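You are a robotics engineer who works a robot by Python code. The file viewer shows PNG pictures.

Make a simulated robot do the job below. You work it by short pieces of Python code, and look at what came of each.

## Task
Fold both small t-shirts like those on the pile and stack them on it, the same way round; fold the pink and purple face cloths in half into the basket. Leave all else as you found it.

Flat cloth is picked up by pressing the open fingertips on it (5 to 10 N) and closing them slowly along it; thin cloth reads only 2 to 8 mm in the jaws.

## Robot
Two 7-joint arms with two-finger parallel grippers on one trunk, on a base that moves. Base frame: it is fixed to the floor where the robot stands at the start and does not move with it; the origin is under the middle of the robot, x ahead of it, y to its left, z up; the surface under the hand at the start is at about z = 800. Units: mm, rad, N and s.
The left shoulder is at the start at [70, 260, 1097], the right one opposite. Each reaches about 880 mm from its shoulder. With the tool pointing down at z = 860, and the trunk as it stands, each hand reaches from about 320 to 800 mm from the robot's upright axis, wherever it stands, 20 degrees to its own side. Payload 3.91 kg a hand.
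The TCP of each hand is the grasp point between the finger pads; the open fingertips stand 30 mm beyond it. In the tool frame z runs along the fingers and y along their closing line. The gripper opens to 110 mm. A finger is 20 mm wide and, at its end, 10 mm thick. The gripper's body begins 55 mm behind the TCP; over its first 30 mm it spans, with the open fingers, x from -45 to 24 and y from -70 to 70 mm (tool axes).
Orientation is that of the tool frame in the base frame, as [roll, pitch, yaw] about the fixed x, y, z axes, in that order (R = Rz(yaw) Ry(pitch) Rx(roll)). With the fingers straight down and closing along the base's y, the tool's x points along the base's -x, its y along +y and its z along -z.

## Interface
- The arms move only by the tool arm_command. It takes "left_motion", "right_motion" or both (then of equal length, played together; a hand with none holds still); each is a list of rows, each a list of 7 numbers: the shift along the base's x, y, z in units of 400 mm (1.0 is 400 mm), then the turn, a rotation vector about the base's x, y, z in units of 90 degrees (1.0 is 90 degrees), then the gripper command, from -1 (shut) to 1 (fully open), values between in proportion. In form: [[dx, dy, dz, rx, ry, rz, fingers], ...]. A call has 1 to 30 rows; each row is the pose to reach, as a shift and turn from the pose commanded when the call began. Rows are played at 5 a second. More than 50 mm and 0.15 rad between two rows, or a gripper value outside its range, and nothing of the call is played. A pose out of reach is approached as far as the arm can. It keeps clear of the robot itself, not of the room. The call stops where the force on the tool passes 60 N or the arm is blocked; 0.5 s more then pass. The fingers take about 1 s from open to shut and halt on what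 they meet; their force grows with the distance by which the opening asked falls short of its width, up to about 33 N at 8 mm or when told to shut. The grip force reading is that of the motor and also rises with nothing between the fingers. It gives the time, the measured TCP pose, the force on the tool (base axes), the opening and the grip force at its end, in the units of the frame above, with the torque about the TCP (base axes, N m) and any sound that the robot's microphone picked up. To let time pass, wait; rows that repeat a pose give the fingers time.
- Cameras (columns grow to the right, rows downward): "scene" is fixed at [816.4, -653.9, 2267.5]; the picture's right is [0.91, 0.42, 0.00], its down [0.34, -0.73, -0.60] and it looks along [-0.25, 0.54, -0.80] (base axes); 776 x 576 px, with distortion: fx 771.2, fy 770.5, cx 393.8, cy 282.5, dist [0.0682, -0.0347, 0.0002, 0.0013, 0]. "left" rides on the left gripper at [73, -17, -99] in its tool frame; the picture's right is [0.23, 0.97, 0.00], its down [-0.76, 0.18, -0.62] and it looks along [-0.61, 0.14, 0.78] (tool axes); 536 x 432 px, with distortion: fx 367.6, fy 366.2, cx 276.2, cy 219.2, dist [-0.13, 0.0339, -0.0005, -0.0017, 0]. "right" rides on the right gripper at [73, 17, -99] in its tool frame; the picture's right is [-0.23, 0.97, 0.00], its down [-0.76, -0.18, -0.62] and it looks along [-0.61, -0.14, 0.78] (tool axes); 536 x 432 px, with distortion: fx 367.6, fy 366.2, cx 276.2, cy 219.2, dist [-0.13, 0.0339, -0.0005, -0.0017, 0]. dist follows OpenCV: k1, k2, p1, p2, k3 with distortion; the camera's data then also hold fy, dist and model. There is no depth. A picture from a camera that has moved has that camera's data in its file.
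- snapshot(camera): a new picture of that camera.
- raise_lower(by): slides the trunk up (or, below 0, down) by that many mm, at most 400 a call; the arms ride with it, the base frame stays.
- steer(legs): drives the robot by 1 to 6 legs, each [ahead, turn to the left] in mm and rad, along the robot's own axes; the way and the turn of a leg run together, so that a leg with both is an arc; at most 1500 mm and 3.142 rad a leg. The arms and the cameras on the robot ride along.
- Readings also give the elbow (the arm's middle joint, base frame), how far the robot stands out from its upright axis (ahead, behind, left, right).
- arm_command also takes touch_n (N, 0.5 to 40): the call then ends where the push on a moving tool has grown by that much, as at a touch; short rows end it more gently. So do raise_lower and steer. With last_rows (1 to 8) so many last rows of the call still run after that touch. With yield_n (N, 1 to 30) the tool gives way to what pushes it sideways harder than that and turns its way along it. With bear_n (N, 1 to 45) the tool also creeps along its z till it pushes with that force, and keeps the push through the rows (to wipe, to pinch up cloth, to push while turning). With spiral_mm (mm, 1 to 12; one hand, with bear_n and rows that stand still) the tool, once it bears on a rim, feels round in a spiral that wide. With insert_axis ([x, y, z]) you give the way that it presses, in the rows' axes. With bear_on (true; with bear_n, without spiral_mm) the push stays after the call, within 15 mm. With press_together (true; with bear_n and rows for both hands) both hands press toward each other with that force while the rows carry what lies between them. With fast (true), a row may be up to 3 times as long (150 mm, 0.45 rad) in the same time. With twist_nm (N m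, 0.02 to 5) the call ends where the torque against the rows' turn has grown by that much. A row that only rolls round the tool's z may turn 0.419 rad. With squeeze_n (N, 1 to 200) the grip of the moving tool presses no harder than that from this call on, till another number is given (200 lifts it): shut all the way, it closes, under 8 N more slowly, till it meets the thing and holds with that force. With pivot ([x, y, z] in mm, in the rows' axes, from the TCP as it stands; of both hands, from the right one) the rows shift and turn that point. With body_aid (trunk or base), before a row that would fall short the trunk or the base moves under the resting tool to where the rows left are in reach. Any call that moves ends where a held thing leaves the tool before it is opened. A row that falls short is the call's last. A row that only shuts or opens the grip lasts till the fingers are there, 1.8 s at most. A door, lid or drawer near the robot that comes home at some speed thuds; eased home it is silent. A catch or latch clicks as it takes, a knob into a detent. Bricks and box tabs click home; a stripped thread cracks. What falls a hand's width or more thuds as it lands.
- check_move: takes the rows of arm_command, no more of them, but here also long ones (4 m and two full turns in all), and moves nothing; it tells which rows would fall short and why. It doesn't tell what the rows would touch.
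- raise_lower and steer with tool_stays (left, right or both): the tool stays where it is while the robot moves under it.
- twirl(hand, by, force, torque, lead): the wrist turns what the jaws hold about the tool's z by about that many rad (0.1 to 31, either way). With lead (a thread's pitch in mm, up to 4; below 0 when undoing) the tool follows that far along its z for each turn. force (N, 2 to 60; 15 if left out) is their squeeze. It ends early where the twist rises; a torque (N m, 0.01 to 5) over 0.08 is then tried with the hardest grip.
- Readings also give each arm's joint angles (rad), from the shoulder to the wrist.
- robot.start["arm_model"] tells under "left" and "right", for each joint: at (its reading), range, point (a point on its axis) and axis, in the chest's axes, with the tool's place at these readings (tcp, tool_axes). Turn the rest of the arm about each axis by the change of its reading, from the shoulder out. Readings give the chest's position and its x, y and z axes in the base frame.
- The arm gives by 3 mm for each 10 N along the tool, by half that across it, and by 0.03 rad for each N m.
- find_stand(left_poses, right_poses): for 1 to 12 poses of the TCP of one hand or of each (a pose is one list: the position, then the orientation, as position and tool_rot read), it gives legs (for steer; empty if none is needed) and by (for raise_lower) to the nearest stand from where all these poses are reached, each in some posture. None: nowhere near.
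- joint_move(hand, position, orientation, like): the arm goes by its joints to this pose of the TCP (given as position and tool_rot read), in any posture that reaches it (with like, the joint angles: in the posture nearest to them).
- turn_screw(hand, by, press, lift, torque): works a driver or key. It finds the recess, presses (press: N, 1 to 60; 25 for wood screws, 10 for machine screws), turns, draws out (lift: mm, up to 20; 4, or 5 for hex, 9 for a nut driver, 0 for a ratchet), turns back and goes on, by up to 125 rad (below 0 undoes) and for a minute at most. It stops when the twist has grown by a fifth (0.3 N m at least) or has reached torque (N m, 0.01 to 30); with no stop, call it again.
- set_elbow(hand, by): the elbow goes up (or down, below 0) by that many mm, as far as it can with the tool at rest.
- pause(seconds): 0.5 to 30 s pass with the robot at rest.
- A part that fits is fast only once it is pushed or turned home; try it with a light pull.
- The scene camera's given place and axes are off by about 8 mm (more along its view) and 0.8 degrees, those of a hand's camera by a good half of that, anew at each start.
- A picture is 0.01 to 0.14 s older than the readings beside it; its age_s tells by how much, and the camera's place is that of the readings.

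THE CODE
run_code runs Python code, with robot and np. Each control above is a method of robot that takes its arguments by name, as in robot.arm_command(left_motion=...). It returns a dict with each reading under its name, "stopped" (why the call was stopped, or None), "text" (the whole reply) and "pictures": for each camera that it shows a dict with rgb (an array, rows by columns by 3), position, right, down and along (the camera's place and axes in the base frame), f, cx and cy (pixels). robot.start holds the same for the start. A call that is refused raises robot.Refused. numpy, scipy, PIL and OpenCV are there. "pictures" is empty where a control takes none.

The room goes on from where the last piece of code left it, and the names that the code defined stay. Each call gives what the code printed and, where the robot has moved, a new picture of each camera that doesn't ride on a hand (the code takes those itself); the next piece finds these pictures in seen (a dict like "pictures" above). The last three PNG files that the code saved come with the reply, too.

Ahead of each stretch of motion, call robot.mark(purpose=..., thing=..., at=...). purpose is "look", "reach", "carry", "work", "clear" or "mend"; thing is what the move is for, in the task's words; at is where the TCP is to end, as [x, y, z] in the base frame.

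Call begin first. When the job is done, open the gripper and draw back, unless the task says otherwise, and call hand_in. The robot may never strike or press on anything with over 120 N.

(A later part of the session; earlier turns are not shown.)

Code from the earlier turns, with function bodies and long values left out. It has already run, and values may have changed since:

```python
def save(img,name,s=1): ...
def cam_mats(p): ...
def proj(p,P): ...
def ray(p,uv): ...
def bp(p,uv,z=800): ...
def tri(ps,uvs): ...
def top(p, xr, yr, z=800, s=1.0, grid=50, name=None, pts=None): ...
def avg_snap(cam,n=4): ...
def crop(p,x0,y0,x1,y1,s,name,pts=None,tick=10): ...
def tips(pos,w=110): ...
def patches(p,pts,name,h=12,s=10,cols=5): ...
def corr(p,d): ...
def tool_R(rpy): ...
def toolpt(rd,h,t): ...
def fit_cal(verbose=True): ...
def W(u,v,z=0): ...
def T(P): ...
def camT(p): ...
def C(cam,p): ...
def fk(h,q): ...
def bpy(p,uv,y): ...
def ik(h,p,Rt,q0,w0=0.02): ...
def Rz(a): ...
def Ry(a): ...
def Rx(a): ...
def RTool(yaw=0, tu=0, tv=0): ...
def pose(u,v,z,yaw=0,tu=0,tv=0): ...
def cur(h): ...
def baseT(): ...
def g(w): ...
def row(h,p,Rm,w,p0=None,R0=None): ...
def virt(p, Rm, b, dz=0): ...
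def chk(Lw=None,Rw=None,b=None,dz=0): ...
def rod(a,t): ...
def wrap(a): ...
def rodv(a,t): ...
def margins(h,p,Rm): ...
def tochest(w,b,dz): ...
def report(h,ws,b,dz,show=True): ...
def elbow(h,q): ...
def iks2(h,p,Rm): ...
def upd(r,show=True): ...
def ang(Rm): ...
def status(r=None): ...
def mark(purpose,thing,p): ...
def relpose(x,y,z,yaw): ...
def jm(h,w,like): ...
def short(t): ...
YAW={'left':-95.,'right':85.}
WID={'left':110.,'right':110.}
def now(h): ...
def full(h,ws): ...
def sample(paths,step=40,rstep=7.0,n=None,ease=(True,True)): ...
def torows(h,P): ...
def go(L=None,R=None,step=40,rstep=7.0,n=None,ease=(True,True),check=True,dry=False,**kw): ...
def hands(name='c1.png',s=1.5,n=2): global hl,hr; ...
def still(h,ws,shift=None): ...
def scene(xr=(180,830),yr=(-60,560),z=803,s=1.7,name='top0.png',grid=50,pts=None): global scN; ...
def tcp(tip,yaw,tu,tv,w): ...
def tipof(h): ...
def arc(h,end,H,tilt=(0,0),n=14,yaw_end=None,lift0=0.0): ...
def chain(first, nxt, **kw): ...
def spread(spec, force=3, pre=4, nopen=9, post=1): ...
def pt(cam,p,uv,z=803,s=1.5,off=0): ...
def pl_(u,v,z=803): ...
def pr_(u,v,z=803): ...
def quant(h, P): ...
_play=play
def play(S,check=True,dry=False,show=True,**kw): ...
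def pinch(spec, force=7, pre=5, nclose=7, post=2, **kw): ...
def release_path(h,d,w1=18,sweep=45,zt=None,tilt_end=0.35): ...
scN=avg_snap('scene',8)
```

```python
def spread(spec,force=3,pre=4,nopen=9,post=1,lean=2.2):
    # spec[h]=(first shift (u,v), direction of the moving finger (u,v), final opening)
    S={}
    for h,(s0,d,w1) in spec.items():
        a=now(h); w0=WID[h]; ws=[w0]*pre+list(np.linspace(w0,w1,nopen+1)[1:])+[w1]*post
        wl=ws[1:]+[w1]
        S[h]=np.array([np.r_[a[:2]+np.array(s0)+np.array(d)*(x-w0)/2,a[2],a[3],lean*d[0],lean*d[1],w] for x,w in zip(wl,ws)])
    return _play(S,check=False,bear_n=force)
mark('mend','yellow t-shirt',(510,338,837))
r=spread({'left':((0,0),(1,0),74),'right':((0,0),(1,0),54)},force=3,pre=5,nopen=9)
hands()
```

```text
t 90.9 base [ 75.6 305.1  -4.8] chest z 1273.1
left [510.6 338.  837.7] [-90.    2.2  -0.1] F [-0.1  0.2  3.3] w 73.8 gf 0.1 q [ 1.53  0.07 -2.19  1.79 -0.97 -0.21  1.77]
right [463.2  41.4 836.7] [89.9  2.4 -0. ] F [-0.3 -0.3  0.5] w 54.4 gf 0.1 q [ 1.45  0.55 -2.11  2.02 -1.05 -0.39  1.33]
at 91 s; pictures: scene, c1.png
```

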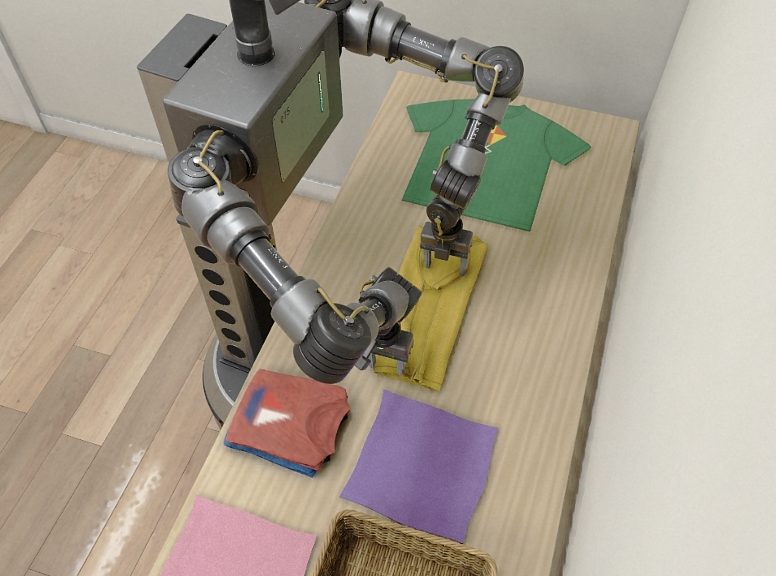

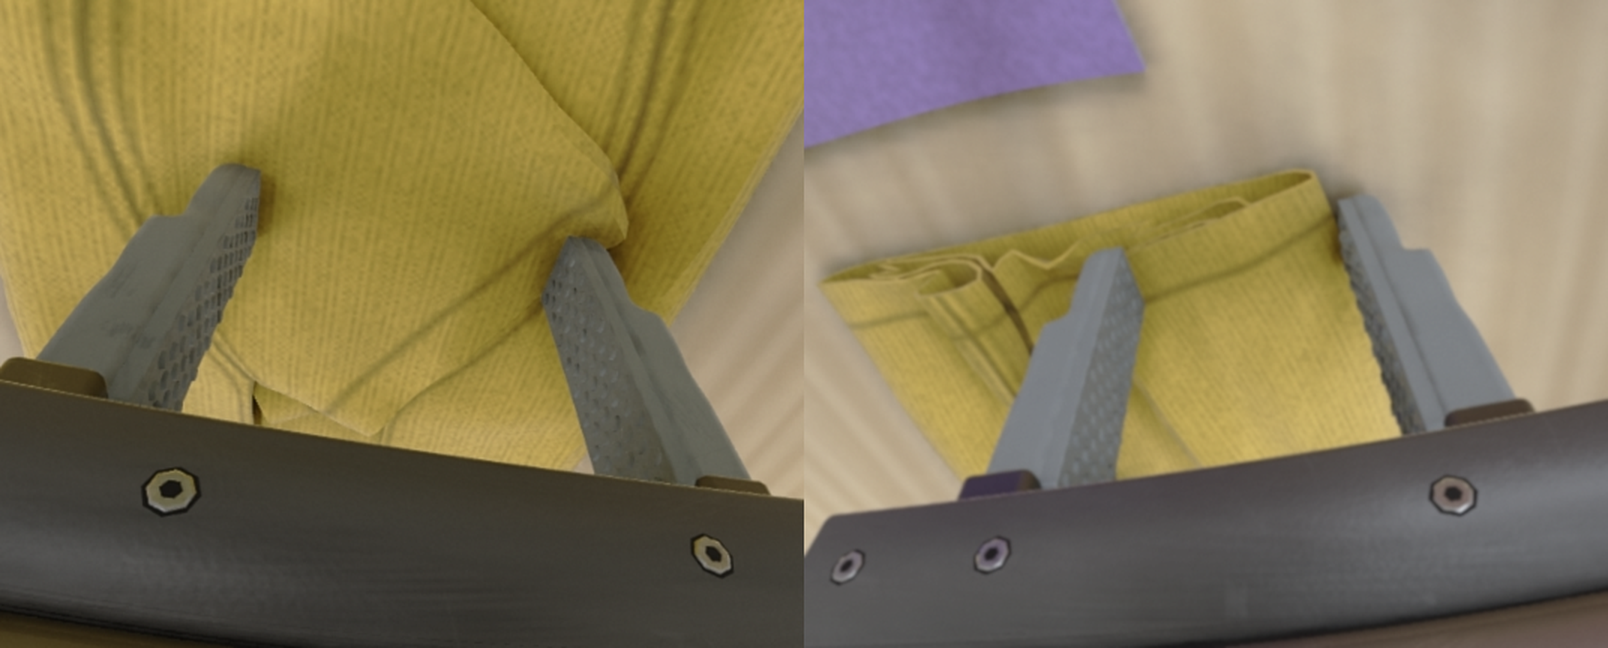

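```python
scene(); print(pr_(1318,178,808),pr_(1340,215,808),pr_(824,280,808),pr_(965,465,808))
```

```text
[441.5  24.4 808. ] [437.5  35.3 808. ] [586.9  22.5 808. ] [589.1 111.3 808. ]
at 91 s; pictures: top0.png
```

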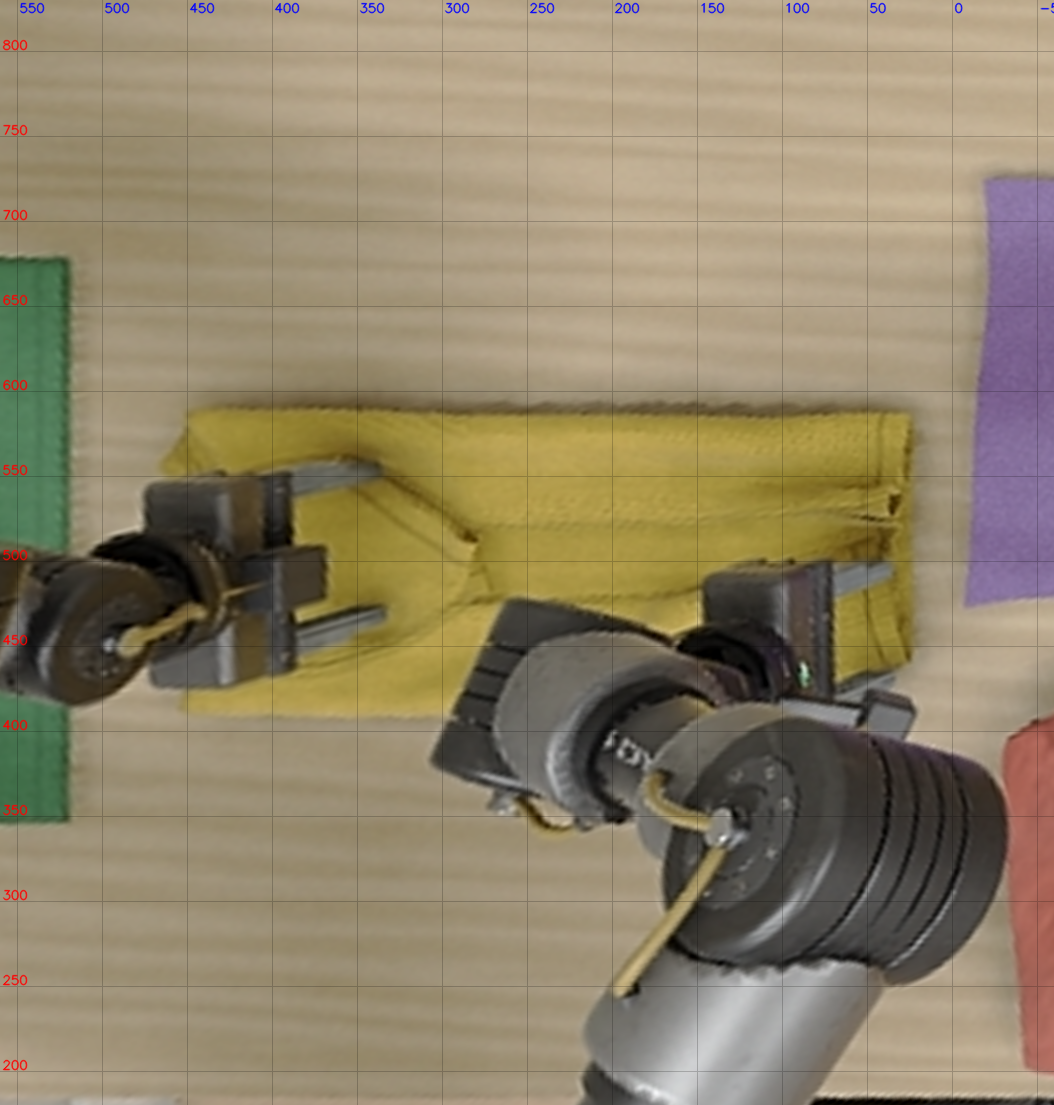

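```python
a=now('right')
S={'right':np.array([np.r_[a[0]-27*f,a[1],a[2],90,-1.0,0,54] for f in(0,0,0.15,0.4,0.65,0.88,1.0)])}
mark('mend','yellow t-shirt',S['right'][-1])
r=_play(S,check=False,bear_n=3)
hands()
print(baseT())
Ls=[(510,338,880,-90),(575,420,900,-170),(575,425,832,-180),(575,300,960,-180)]
Rs=[(436,41,880,90),(425,350,900,170),(425,425,832,180),(425,300,960,180)]
bu,bv,_=baseT()
for a in(5,8,11,14): print(a,short(chk(Ls,Rs,(bu,bv,a))))
```

```text
t 92.8 base [ 75.6 305.1  -4.8] chest z 1273.1
left [510.6 338.2 837.7] [-90.    2.2  -0.1] F [-0.2 -0.1  3.1] w 73.8 gf 0.0 q [ 1.53  0.07 -2.19  1.79 -0.97 -0.21  1.77]
right [437.1  42.  836. ] [90.  -0.5 -0.2] F [ 1.1 -0.   3.1] w 53.6 gf 1.3 q [ 1.44  0.55 -2.11  2.08 -1.08 -0.38  1.38]
(np.float64(75.63885652714858), np.float64(305.1259467552136), np.float64(-4.793577260450543))
5 every row is in reach
8 every row is in reach
11 every row is in reach
14 every row is in reach
at 93 s; pictures: scene, c1.png
```

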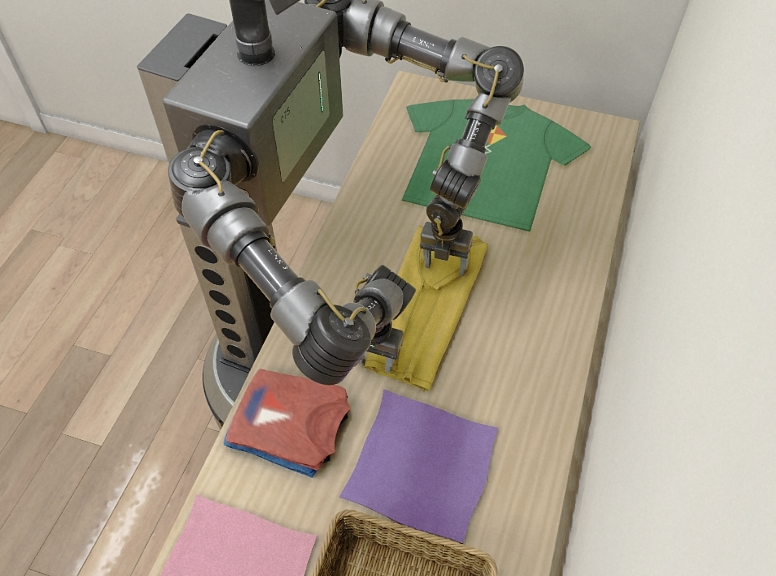

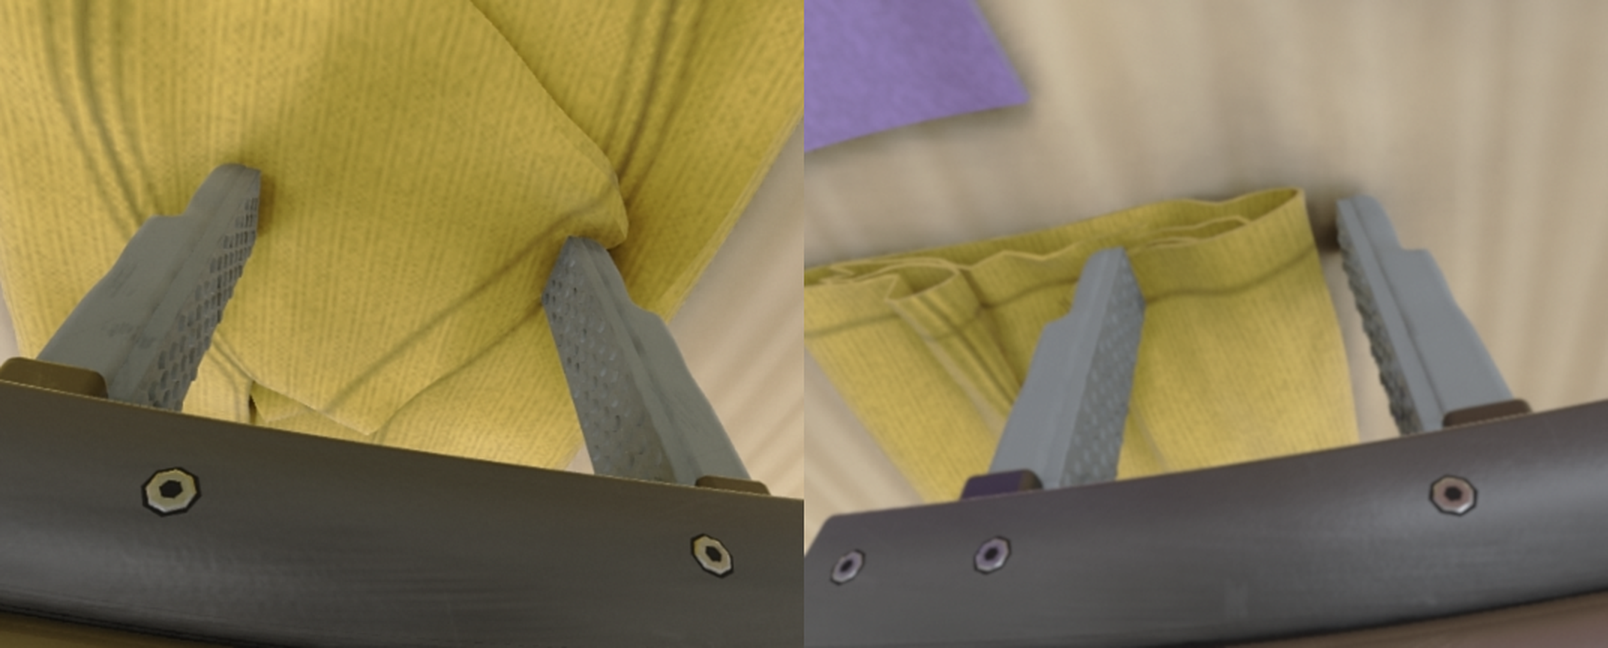

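```python
def about_base(w,deg):
    bu,bv,_=baseT(); p=Rz(np.radians(deg))@np.array([w[0]-bu,w[1]-bv,w[2]])+[bu,bv,0]
    return (*p,w[3]+deg,*w[4:])
def turn(deg,ahead=0,**kw):
    a0=baseT()[2]; r=upd(robot.steer(legs=[[float(ahead),float(np.radians(deg))]],**kw),False)
    if 'tool_stays' not in kw:
        for h in YAW: YAW[h]+=baseT()[2]-a0
    status(r); return r
mark('reach','yellow t-shirt',(576,422,900))
dl=12
r=go(L=[(512,338,875,-92,0,0,74),(560,325,905,-140,0,0,38),about_base((578,420,900,-180,0,0,38),-dl)],
     R=[(437,44,875,92,0,0,54),(435,190,905,130,0,0,38),about_base((422,420,900,180,0,0,38),-dl)],step=42,rstep=7.5)
r=turn(dl)
hands(); scene();
```

```text
t 96.7 base [ 75.6 305.1  -4.8] chest z 1274.0
left [592.  313.  898.6] [167.8  -0.1  -0.3] F [ 0.2  0.2 -0.1] w 37.8 gf 0.1 q [ 1.69  0.01 -2.22  1.55 -0.92  0.13 -0.15]
right [437.7 345.6 898.6] [168.1   0.   -0.5] F [ 0.2 -0.2  0. ] w 37.4 gf 0.1 q [ 1.57 -0.28 -1.98  1.72 -1.17 -0.06  0.55]
t 98.0 base [ 80.  302.4   7. ] chest z 1273.9
left [578.8 418.9 899.2] [179.9  -0.1   0.1] F [ 0.3  0.2 -0.1] w 37.8 gf 0.0 q [ 1.69  0.   -2.22  1.55 -0.92  0.14 -0.15]
right [421.3 418.  898.6] [-179.9    0.1   -0.4] F [ 0.1 -0.3 -0.2] w 37.4 gf 0.2 q [ 1.57 -0.28 -1.98  1.73 -1.17 -0.07  0.55]
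at 98 s; pictures: scene, c1.png, top0.png
```

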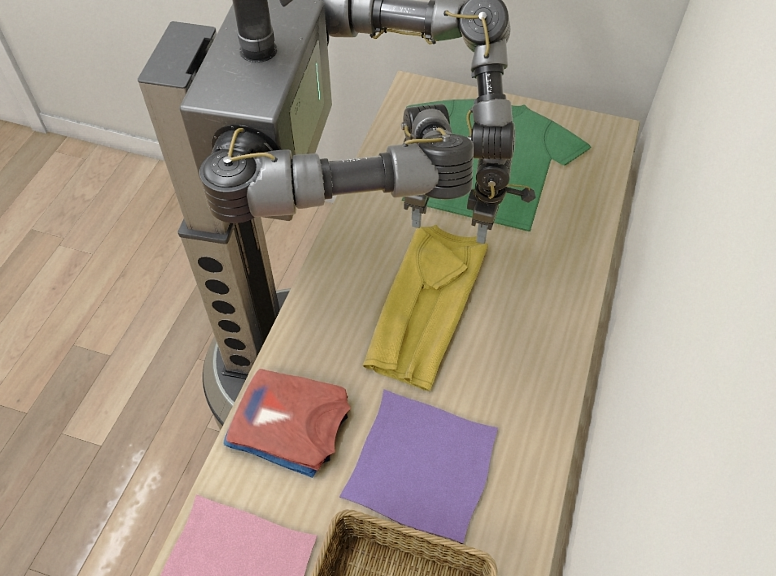

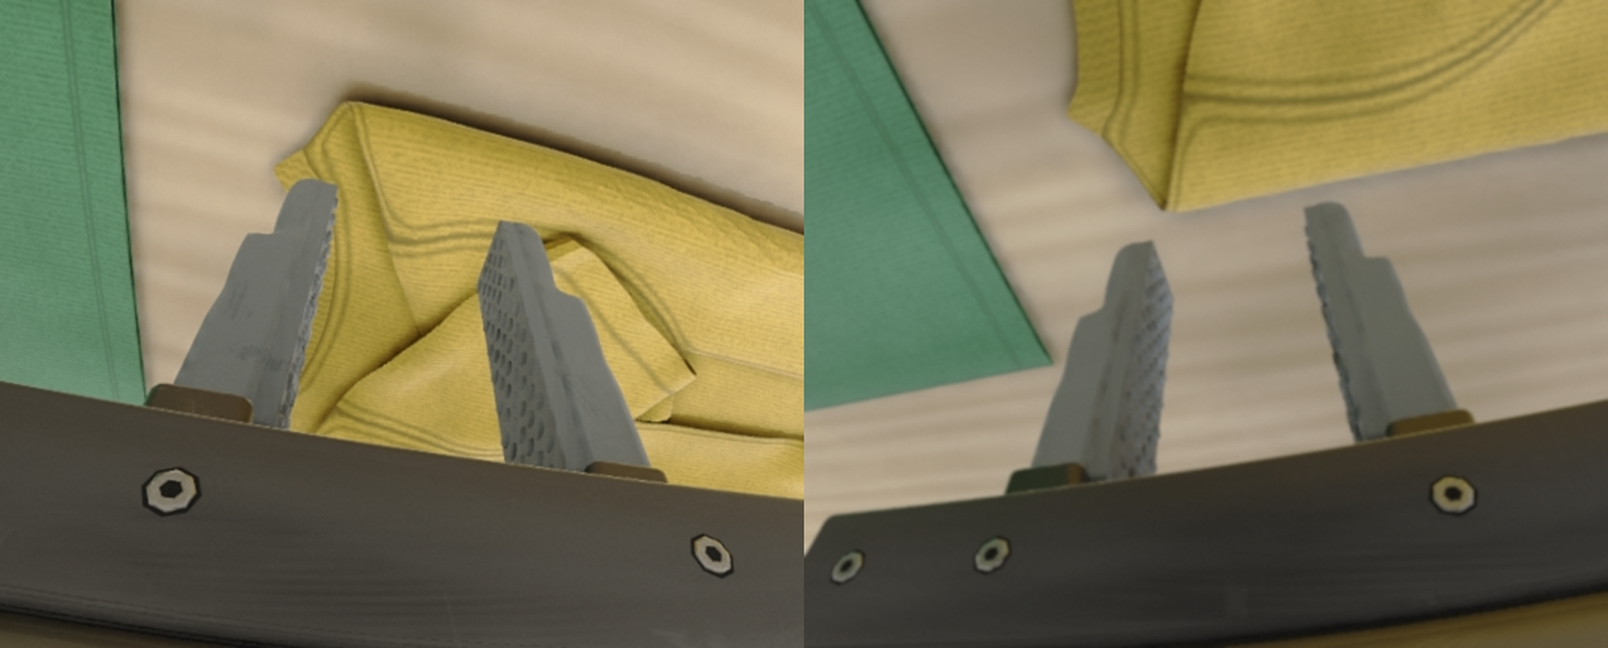

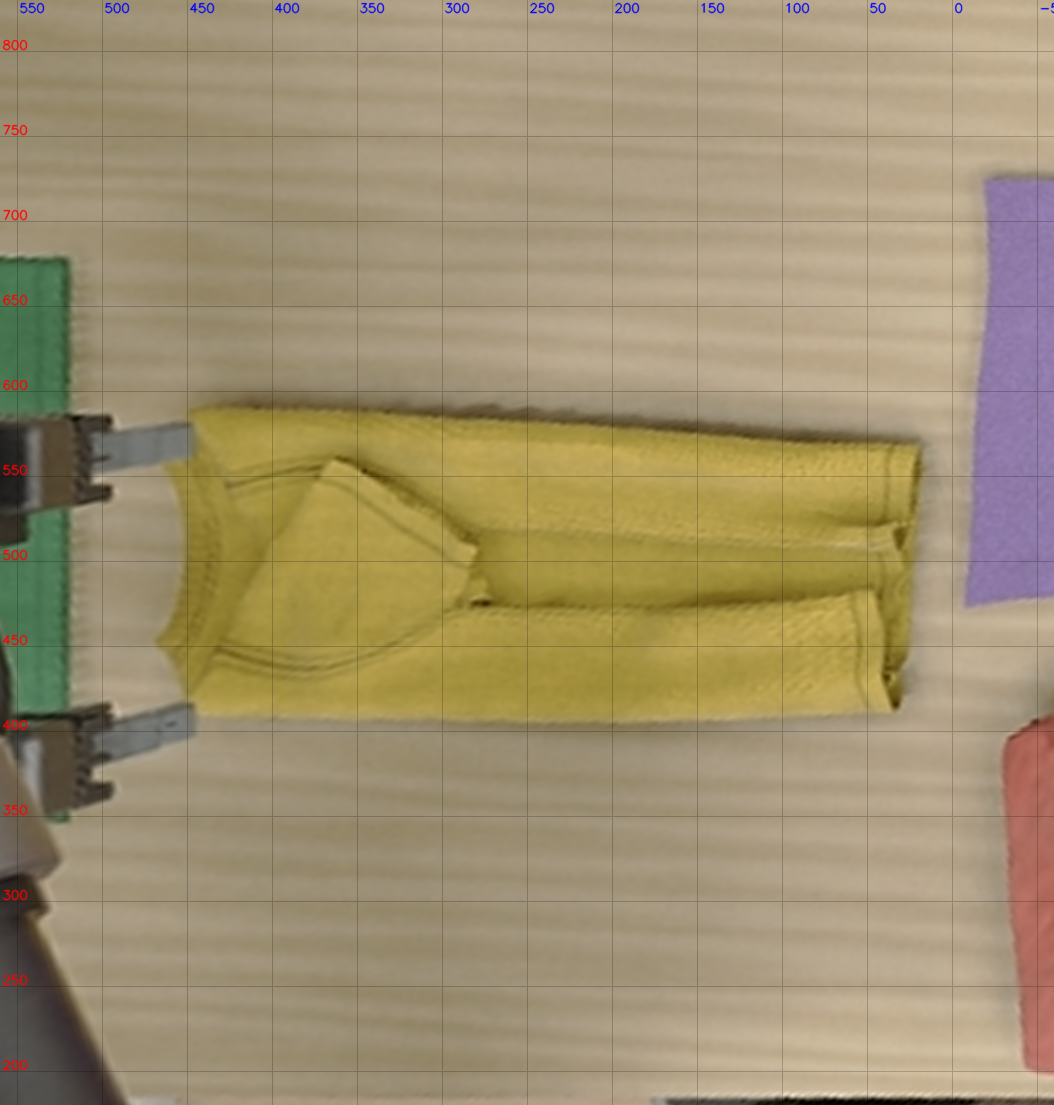

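```python
cf=pl_(352,102,806); cn=pr_(1170,210,806); print(cf,cn,pl_(277,163),pr_(1068,115))
wl=(cf[0]-14,cf[1]-29,843,-180,0,-2,38); wr=(cn[0]+14,cn[1]-29,843,180,0,-2,38); print(wl,wr)
mark('reach','yellow t-shirt',wl)
r=go(L=[wl],R=[wr],step=25)
hands()
```

```text
[590.3 440.5 806. ] [410.7 445.2 806. ] [562.5 463.3 803. ] [453.1 469.8 803. ]
(np.float64(576.3), np.float64(411.5), 843, -180, 0, -2, 38) (np.float64(424.7), np.float64(416.2), 843, 180, 0, -2, 38)
t 99.5 base [ 80.  302.4   7. ] chest z 1273.0
left [576.2 411.9 843.4] [179.8  -0.   -2.1] F [ 0.3 -0.  -0.3] w 37.8 gf 0.1 q [ 1.55  0.01 -2.21  1.45 -0.9   0.06 -0.23]
right [424.6 416.6 843. ] [-179.9    0.    -2.1] F [-0.  -0.1  0.1] w 37.4 gf 0.0 q [ 1.42 -0.29 -2.03  1.58 -1.19 -0.13  0.44]
at 100 s; pictures: scene, c1.png
```

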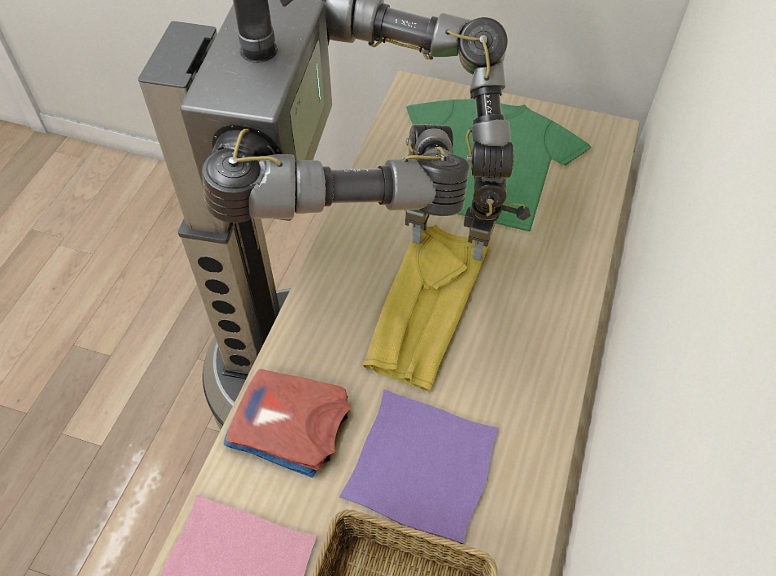

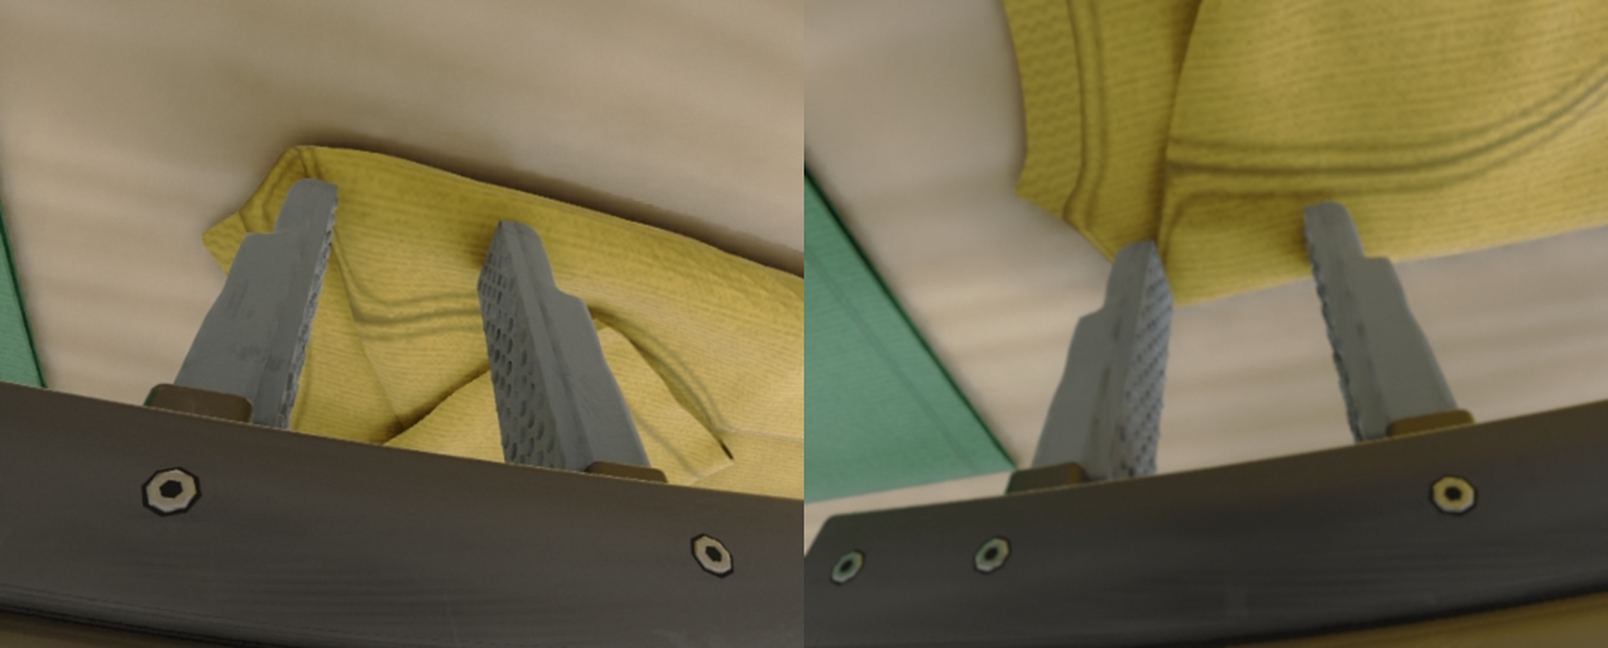

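```python
mark('work','yellow t-shirt',(576,396,835))
r=pinch({'left':((0,-1),1.0,(0,0)),'right':((0,-1),1.0,(0,-3))},force=8,pre=6,nclose=6,post=1)
hands(); scene();
```

```text
t 102.4 base [ 80.  302.4   7. ] chest z 1273.0
left [575.7 395.7 834. ] [179.9   0.2  -1.7] F [-0.2  2.1  7.6] w 6.5 gf 5.6 q [ 1.52 -0.04 -2.21  1.4  -0.91  0.06 -0.22]
right [423.9 397.7 834.5] [-179.9    0.3   -1.7] F [0.4 1.9 7.7] w 7.9 gf 9.3 q [ 1.41 -0.25 -2.05  1.64 -1.17 -0.18  0.44]
at 103 s; pictures: scene, c1.png, top0.png
```

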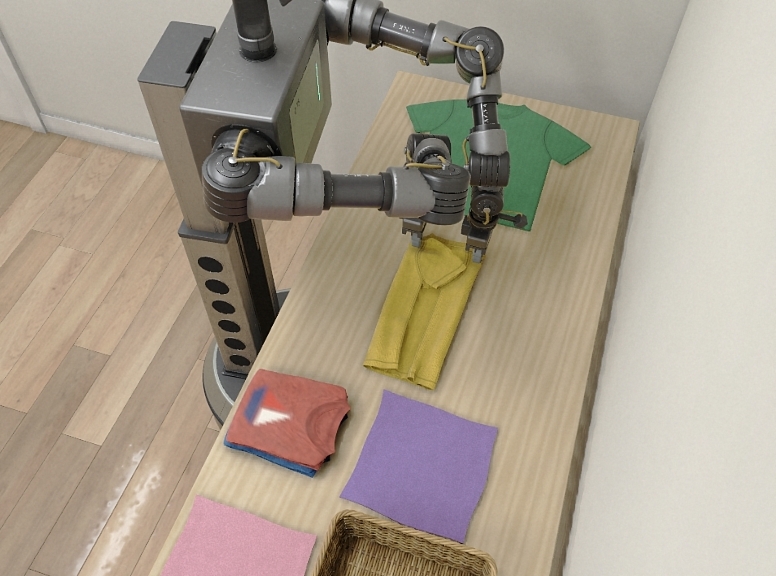

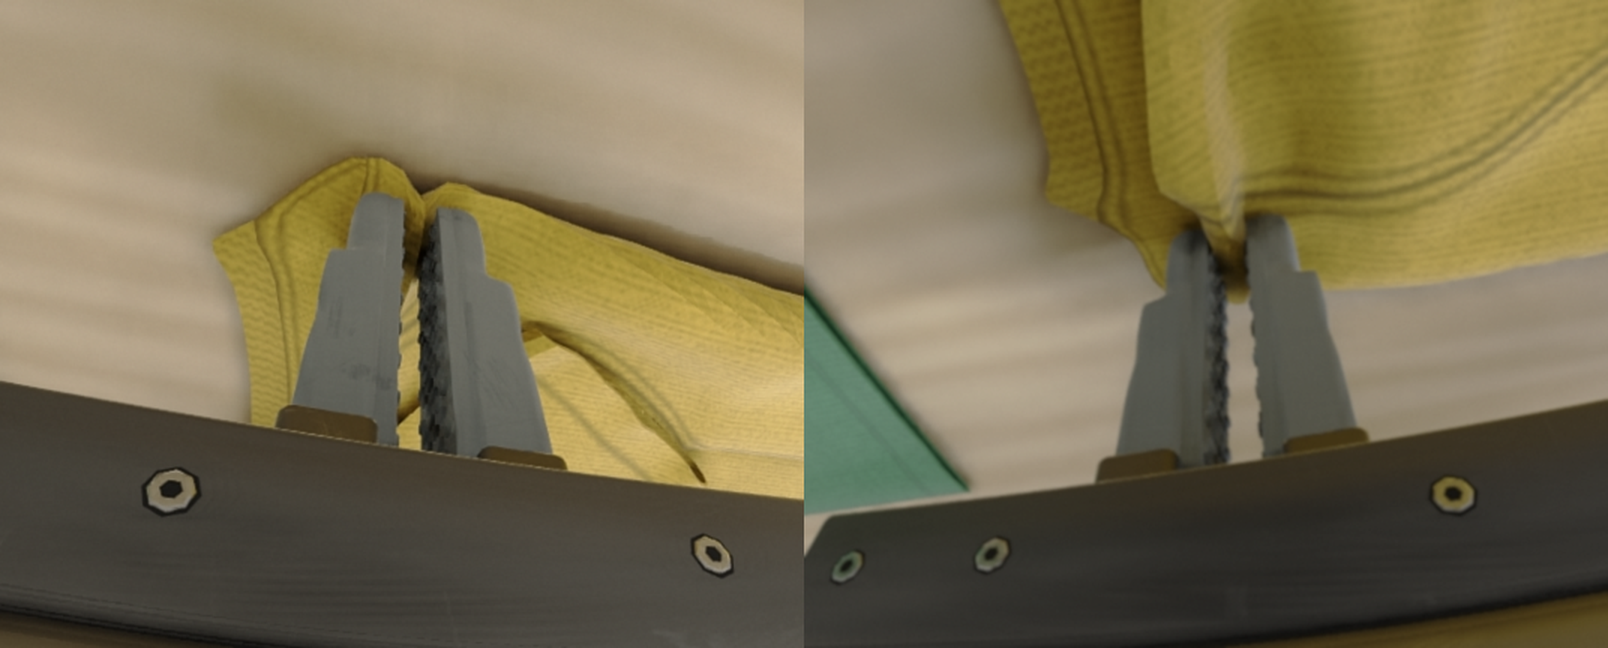

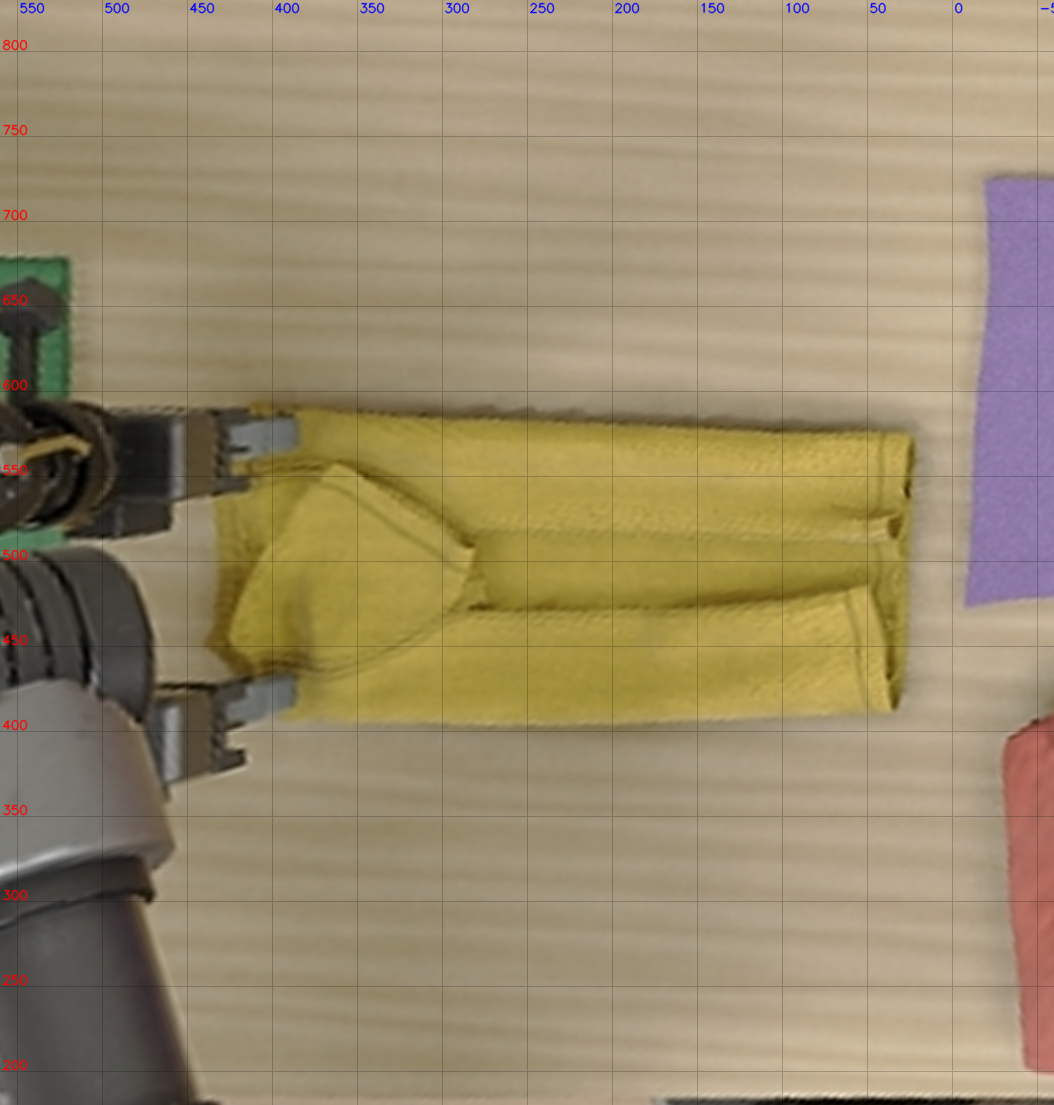

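```python
bu,bv,ba=baseT()
print('first half',short(chk([(576,380,880,-180),(575,270,955,-180,0,8)],[(424,380,880,180),(423,270,955,180,0,8)])))
for a in(-14,-18,-22):
  for tv in(0,15,30):
    Ls=[(575,270,955,-180,0,8),(573,150,920,-180,0,tv*0.7),(572,85-30*np.sin(np.radians(tv)),845,-180,0,tv),(572,60,845,-180),(572,205,880,-180),(572,205,838,-180),(572,190,1080,-180)]
    Rs=[(423,270,955,180,0,8),(421,150,920,180,0,tv*0.7),(420,85-30*np.sin(np.radians(tv)),845,180,0,tv),(420,60,845,180),(420,205,880,180),(420,205,838,180),(420,190,1080,180)]
    print(a,tv,short(chk(Ls,Rs,(bu,bv,a))))
```

```text
first half every row is in reach
-14 0 L[4] joint 2 at its end (1 is at  24.0 mm and 0.0 rad
-14 15 L[3, 4] joint 2, 5 at its end (1 is  76.0 mm and 0.052 rad
-14 30 L[2, 3, 4] joint 2, 5 at its end (1 is  17.0 mm and 0.035 rad
-18 0 every row is in reach
-18 15 L[3, 4] joint 2, 5 at its end (1 is  48.0 mm and 0.052 rad
-18 30 L[3, 4] joint 2, 5 at its end (1 is  106.0 mm and 0.157 rad
-22 0 every row is in reach
-22 15 L[3] joint 2 at its end (1 is at  23.0 mm and 0.017 rad
-22 30 L[3, 4] joint 2, 5 at its end (1 is  83.0 mm and 0.122 rad | R[3] the arm would meet the other 94.0 mm and 0.14 rad
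at 103 s; pictures: scene
```

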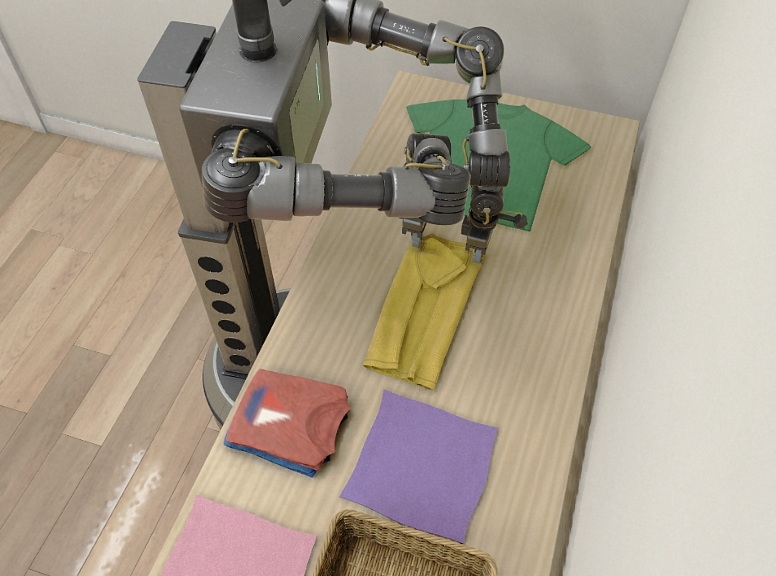

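```python
mark('work','yellow t-shirt',(575,268,952))
r=go(L=[(576,388,870,-180,0,0,0),(576,345,925,-180,0,0,0),(575,268,952,-180,0,0,0)],R=[(424,390,870,180,0,0,0),(423,346,925,180,0,0,0),(423,268,952,180,0,0,0)],step=26)
hands(); scene(name='top1.png');
```

```text
t 105.0 base [ 80.  302.4   7. ] chest z 1273.4
left [575.2 266.7 949.2] [179.9  -0.3  -0.6] F [-0.2  0.  -0.3] w 6.1 gf 4.1 q [ 1.7  -0.32 -2.05  1.26 -1.09  0.28 -0.08]
right [423.5 266.9 949.6] [-180.    -0.1   -0.2] F [ 0.3  0.2 -0.1] w 7.6 gf 8.9 q [ 1.68  0.09 -1.97  2.26 -1.2  -0.15  0.68]
at 105 s; pictures: scene, c1.png, top1.png
```

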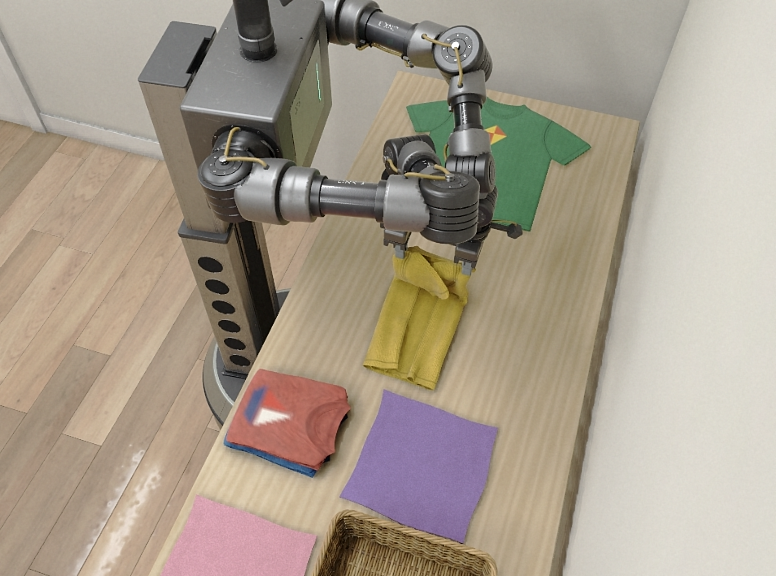

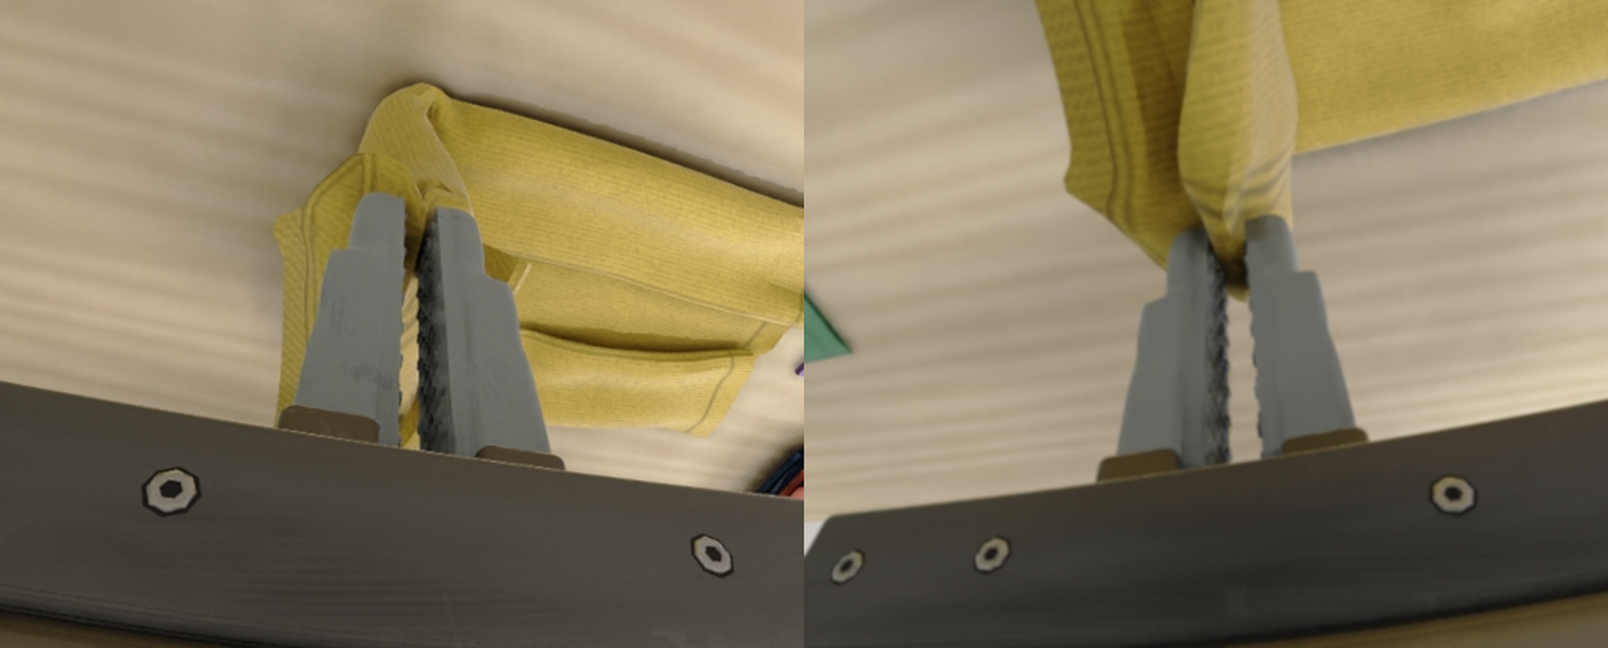

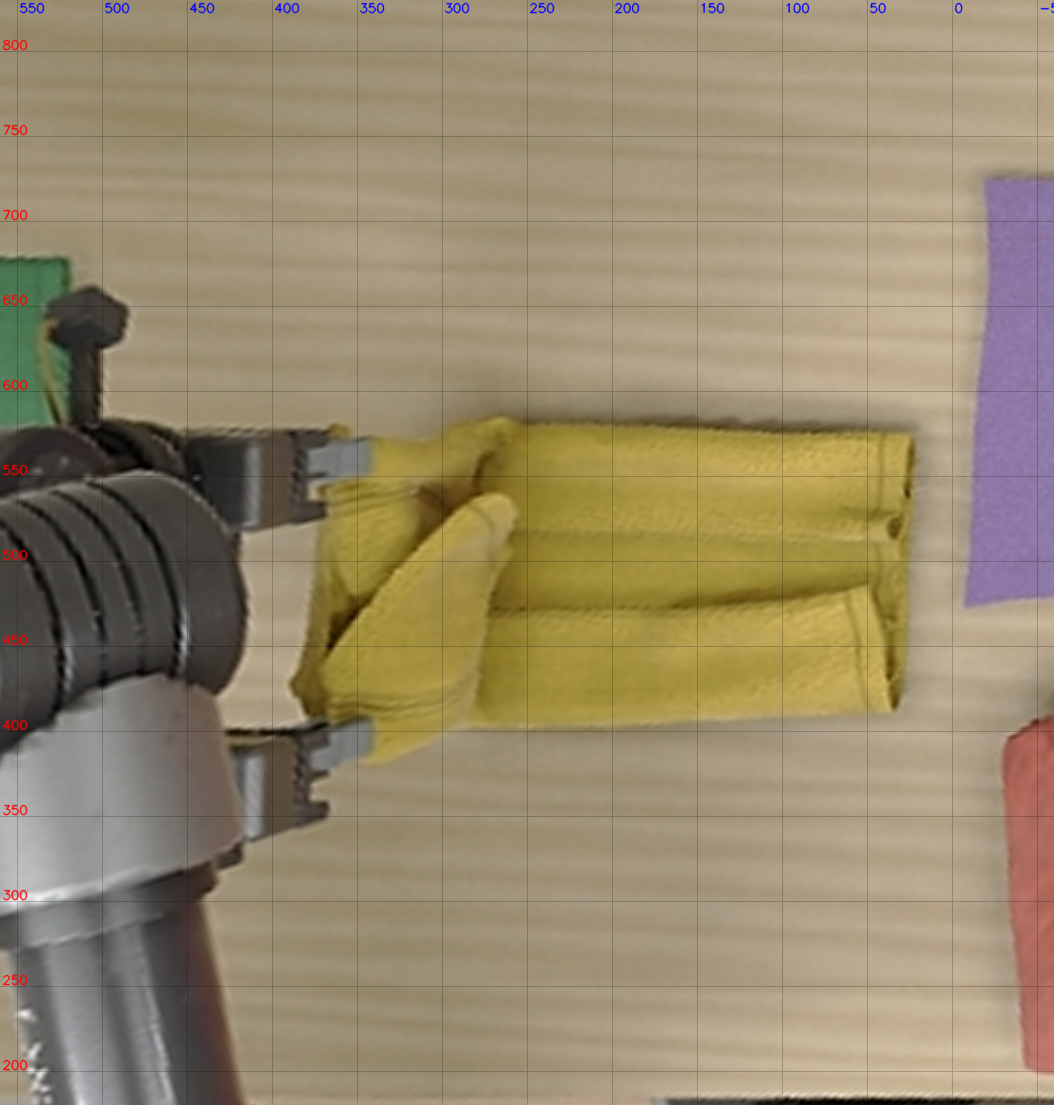

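```python
mark('work','yellow t-shirt',(572,88,850))
r=turn(-28,tool_stays='both')
r=go(L=[(574,190,946,-180,0,0,0),(573,118,902,-180,0,0,0),(572,88,850,-180,0,0,0)],R=[(422,190,946,180,0,0,0),(421,120,902,180,0,0,0),(420,92,850,180,0,0,0)],step=26)
hands(); scene();
```

```text
t 110.0 base [ 77.3 302.8 -20.8] chest z 1274.3
left [575.3 267.7 949.5] [-179.9   -0.1   -0.2] F [ 0.2 -0.1 -0.1] w 6.1 gf 3.4 q [ 1.71  0.33 -2.01  1.88 -1.15  0.01  0.32]
right [424.1 267.1 948.8] [179.8  -0.3  -0.4] F [ 0.2 -0.3  0.2] w 7.6 gf 8.7 q [ 1.68 -0.33 -1.91  1.79 -1.19  0.03  0.18]
t 113.1 base [ 77.3 302.8 -20.7] chest z 1273.7
left [571.5  87.9 850.7] [-179.9   -0.2   -0.1] F [0.1 0.2 1.3] w 6.1 gf 4.6 q [ 1.47 -0.19 -2.09  1.07 -1.08  0.14  0.12]
right [420.3  91.2 850.1] [-179.8   -0.1   -0.2] F [ 0.4 -0.5  2.1] w 7.6 gf 9.0 q [ 1.52  0.09 -2.14  1.9  -1.04 -0.22 -0.17]
at 113 s; pictures: scene, c1.png, top0.png
```

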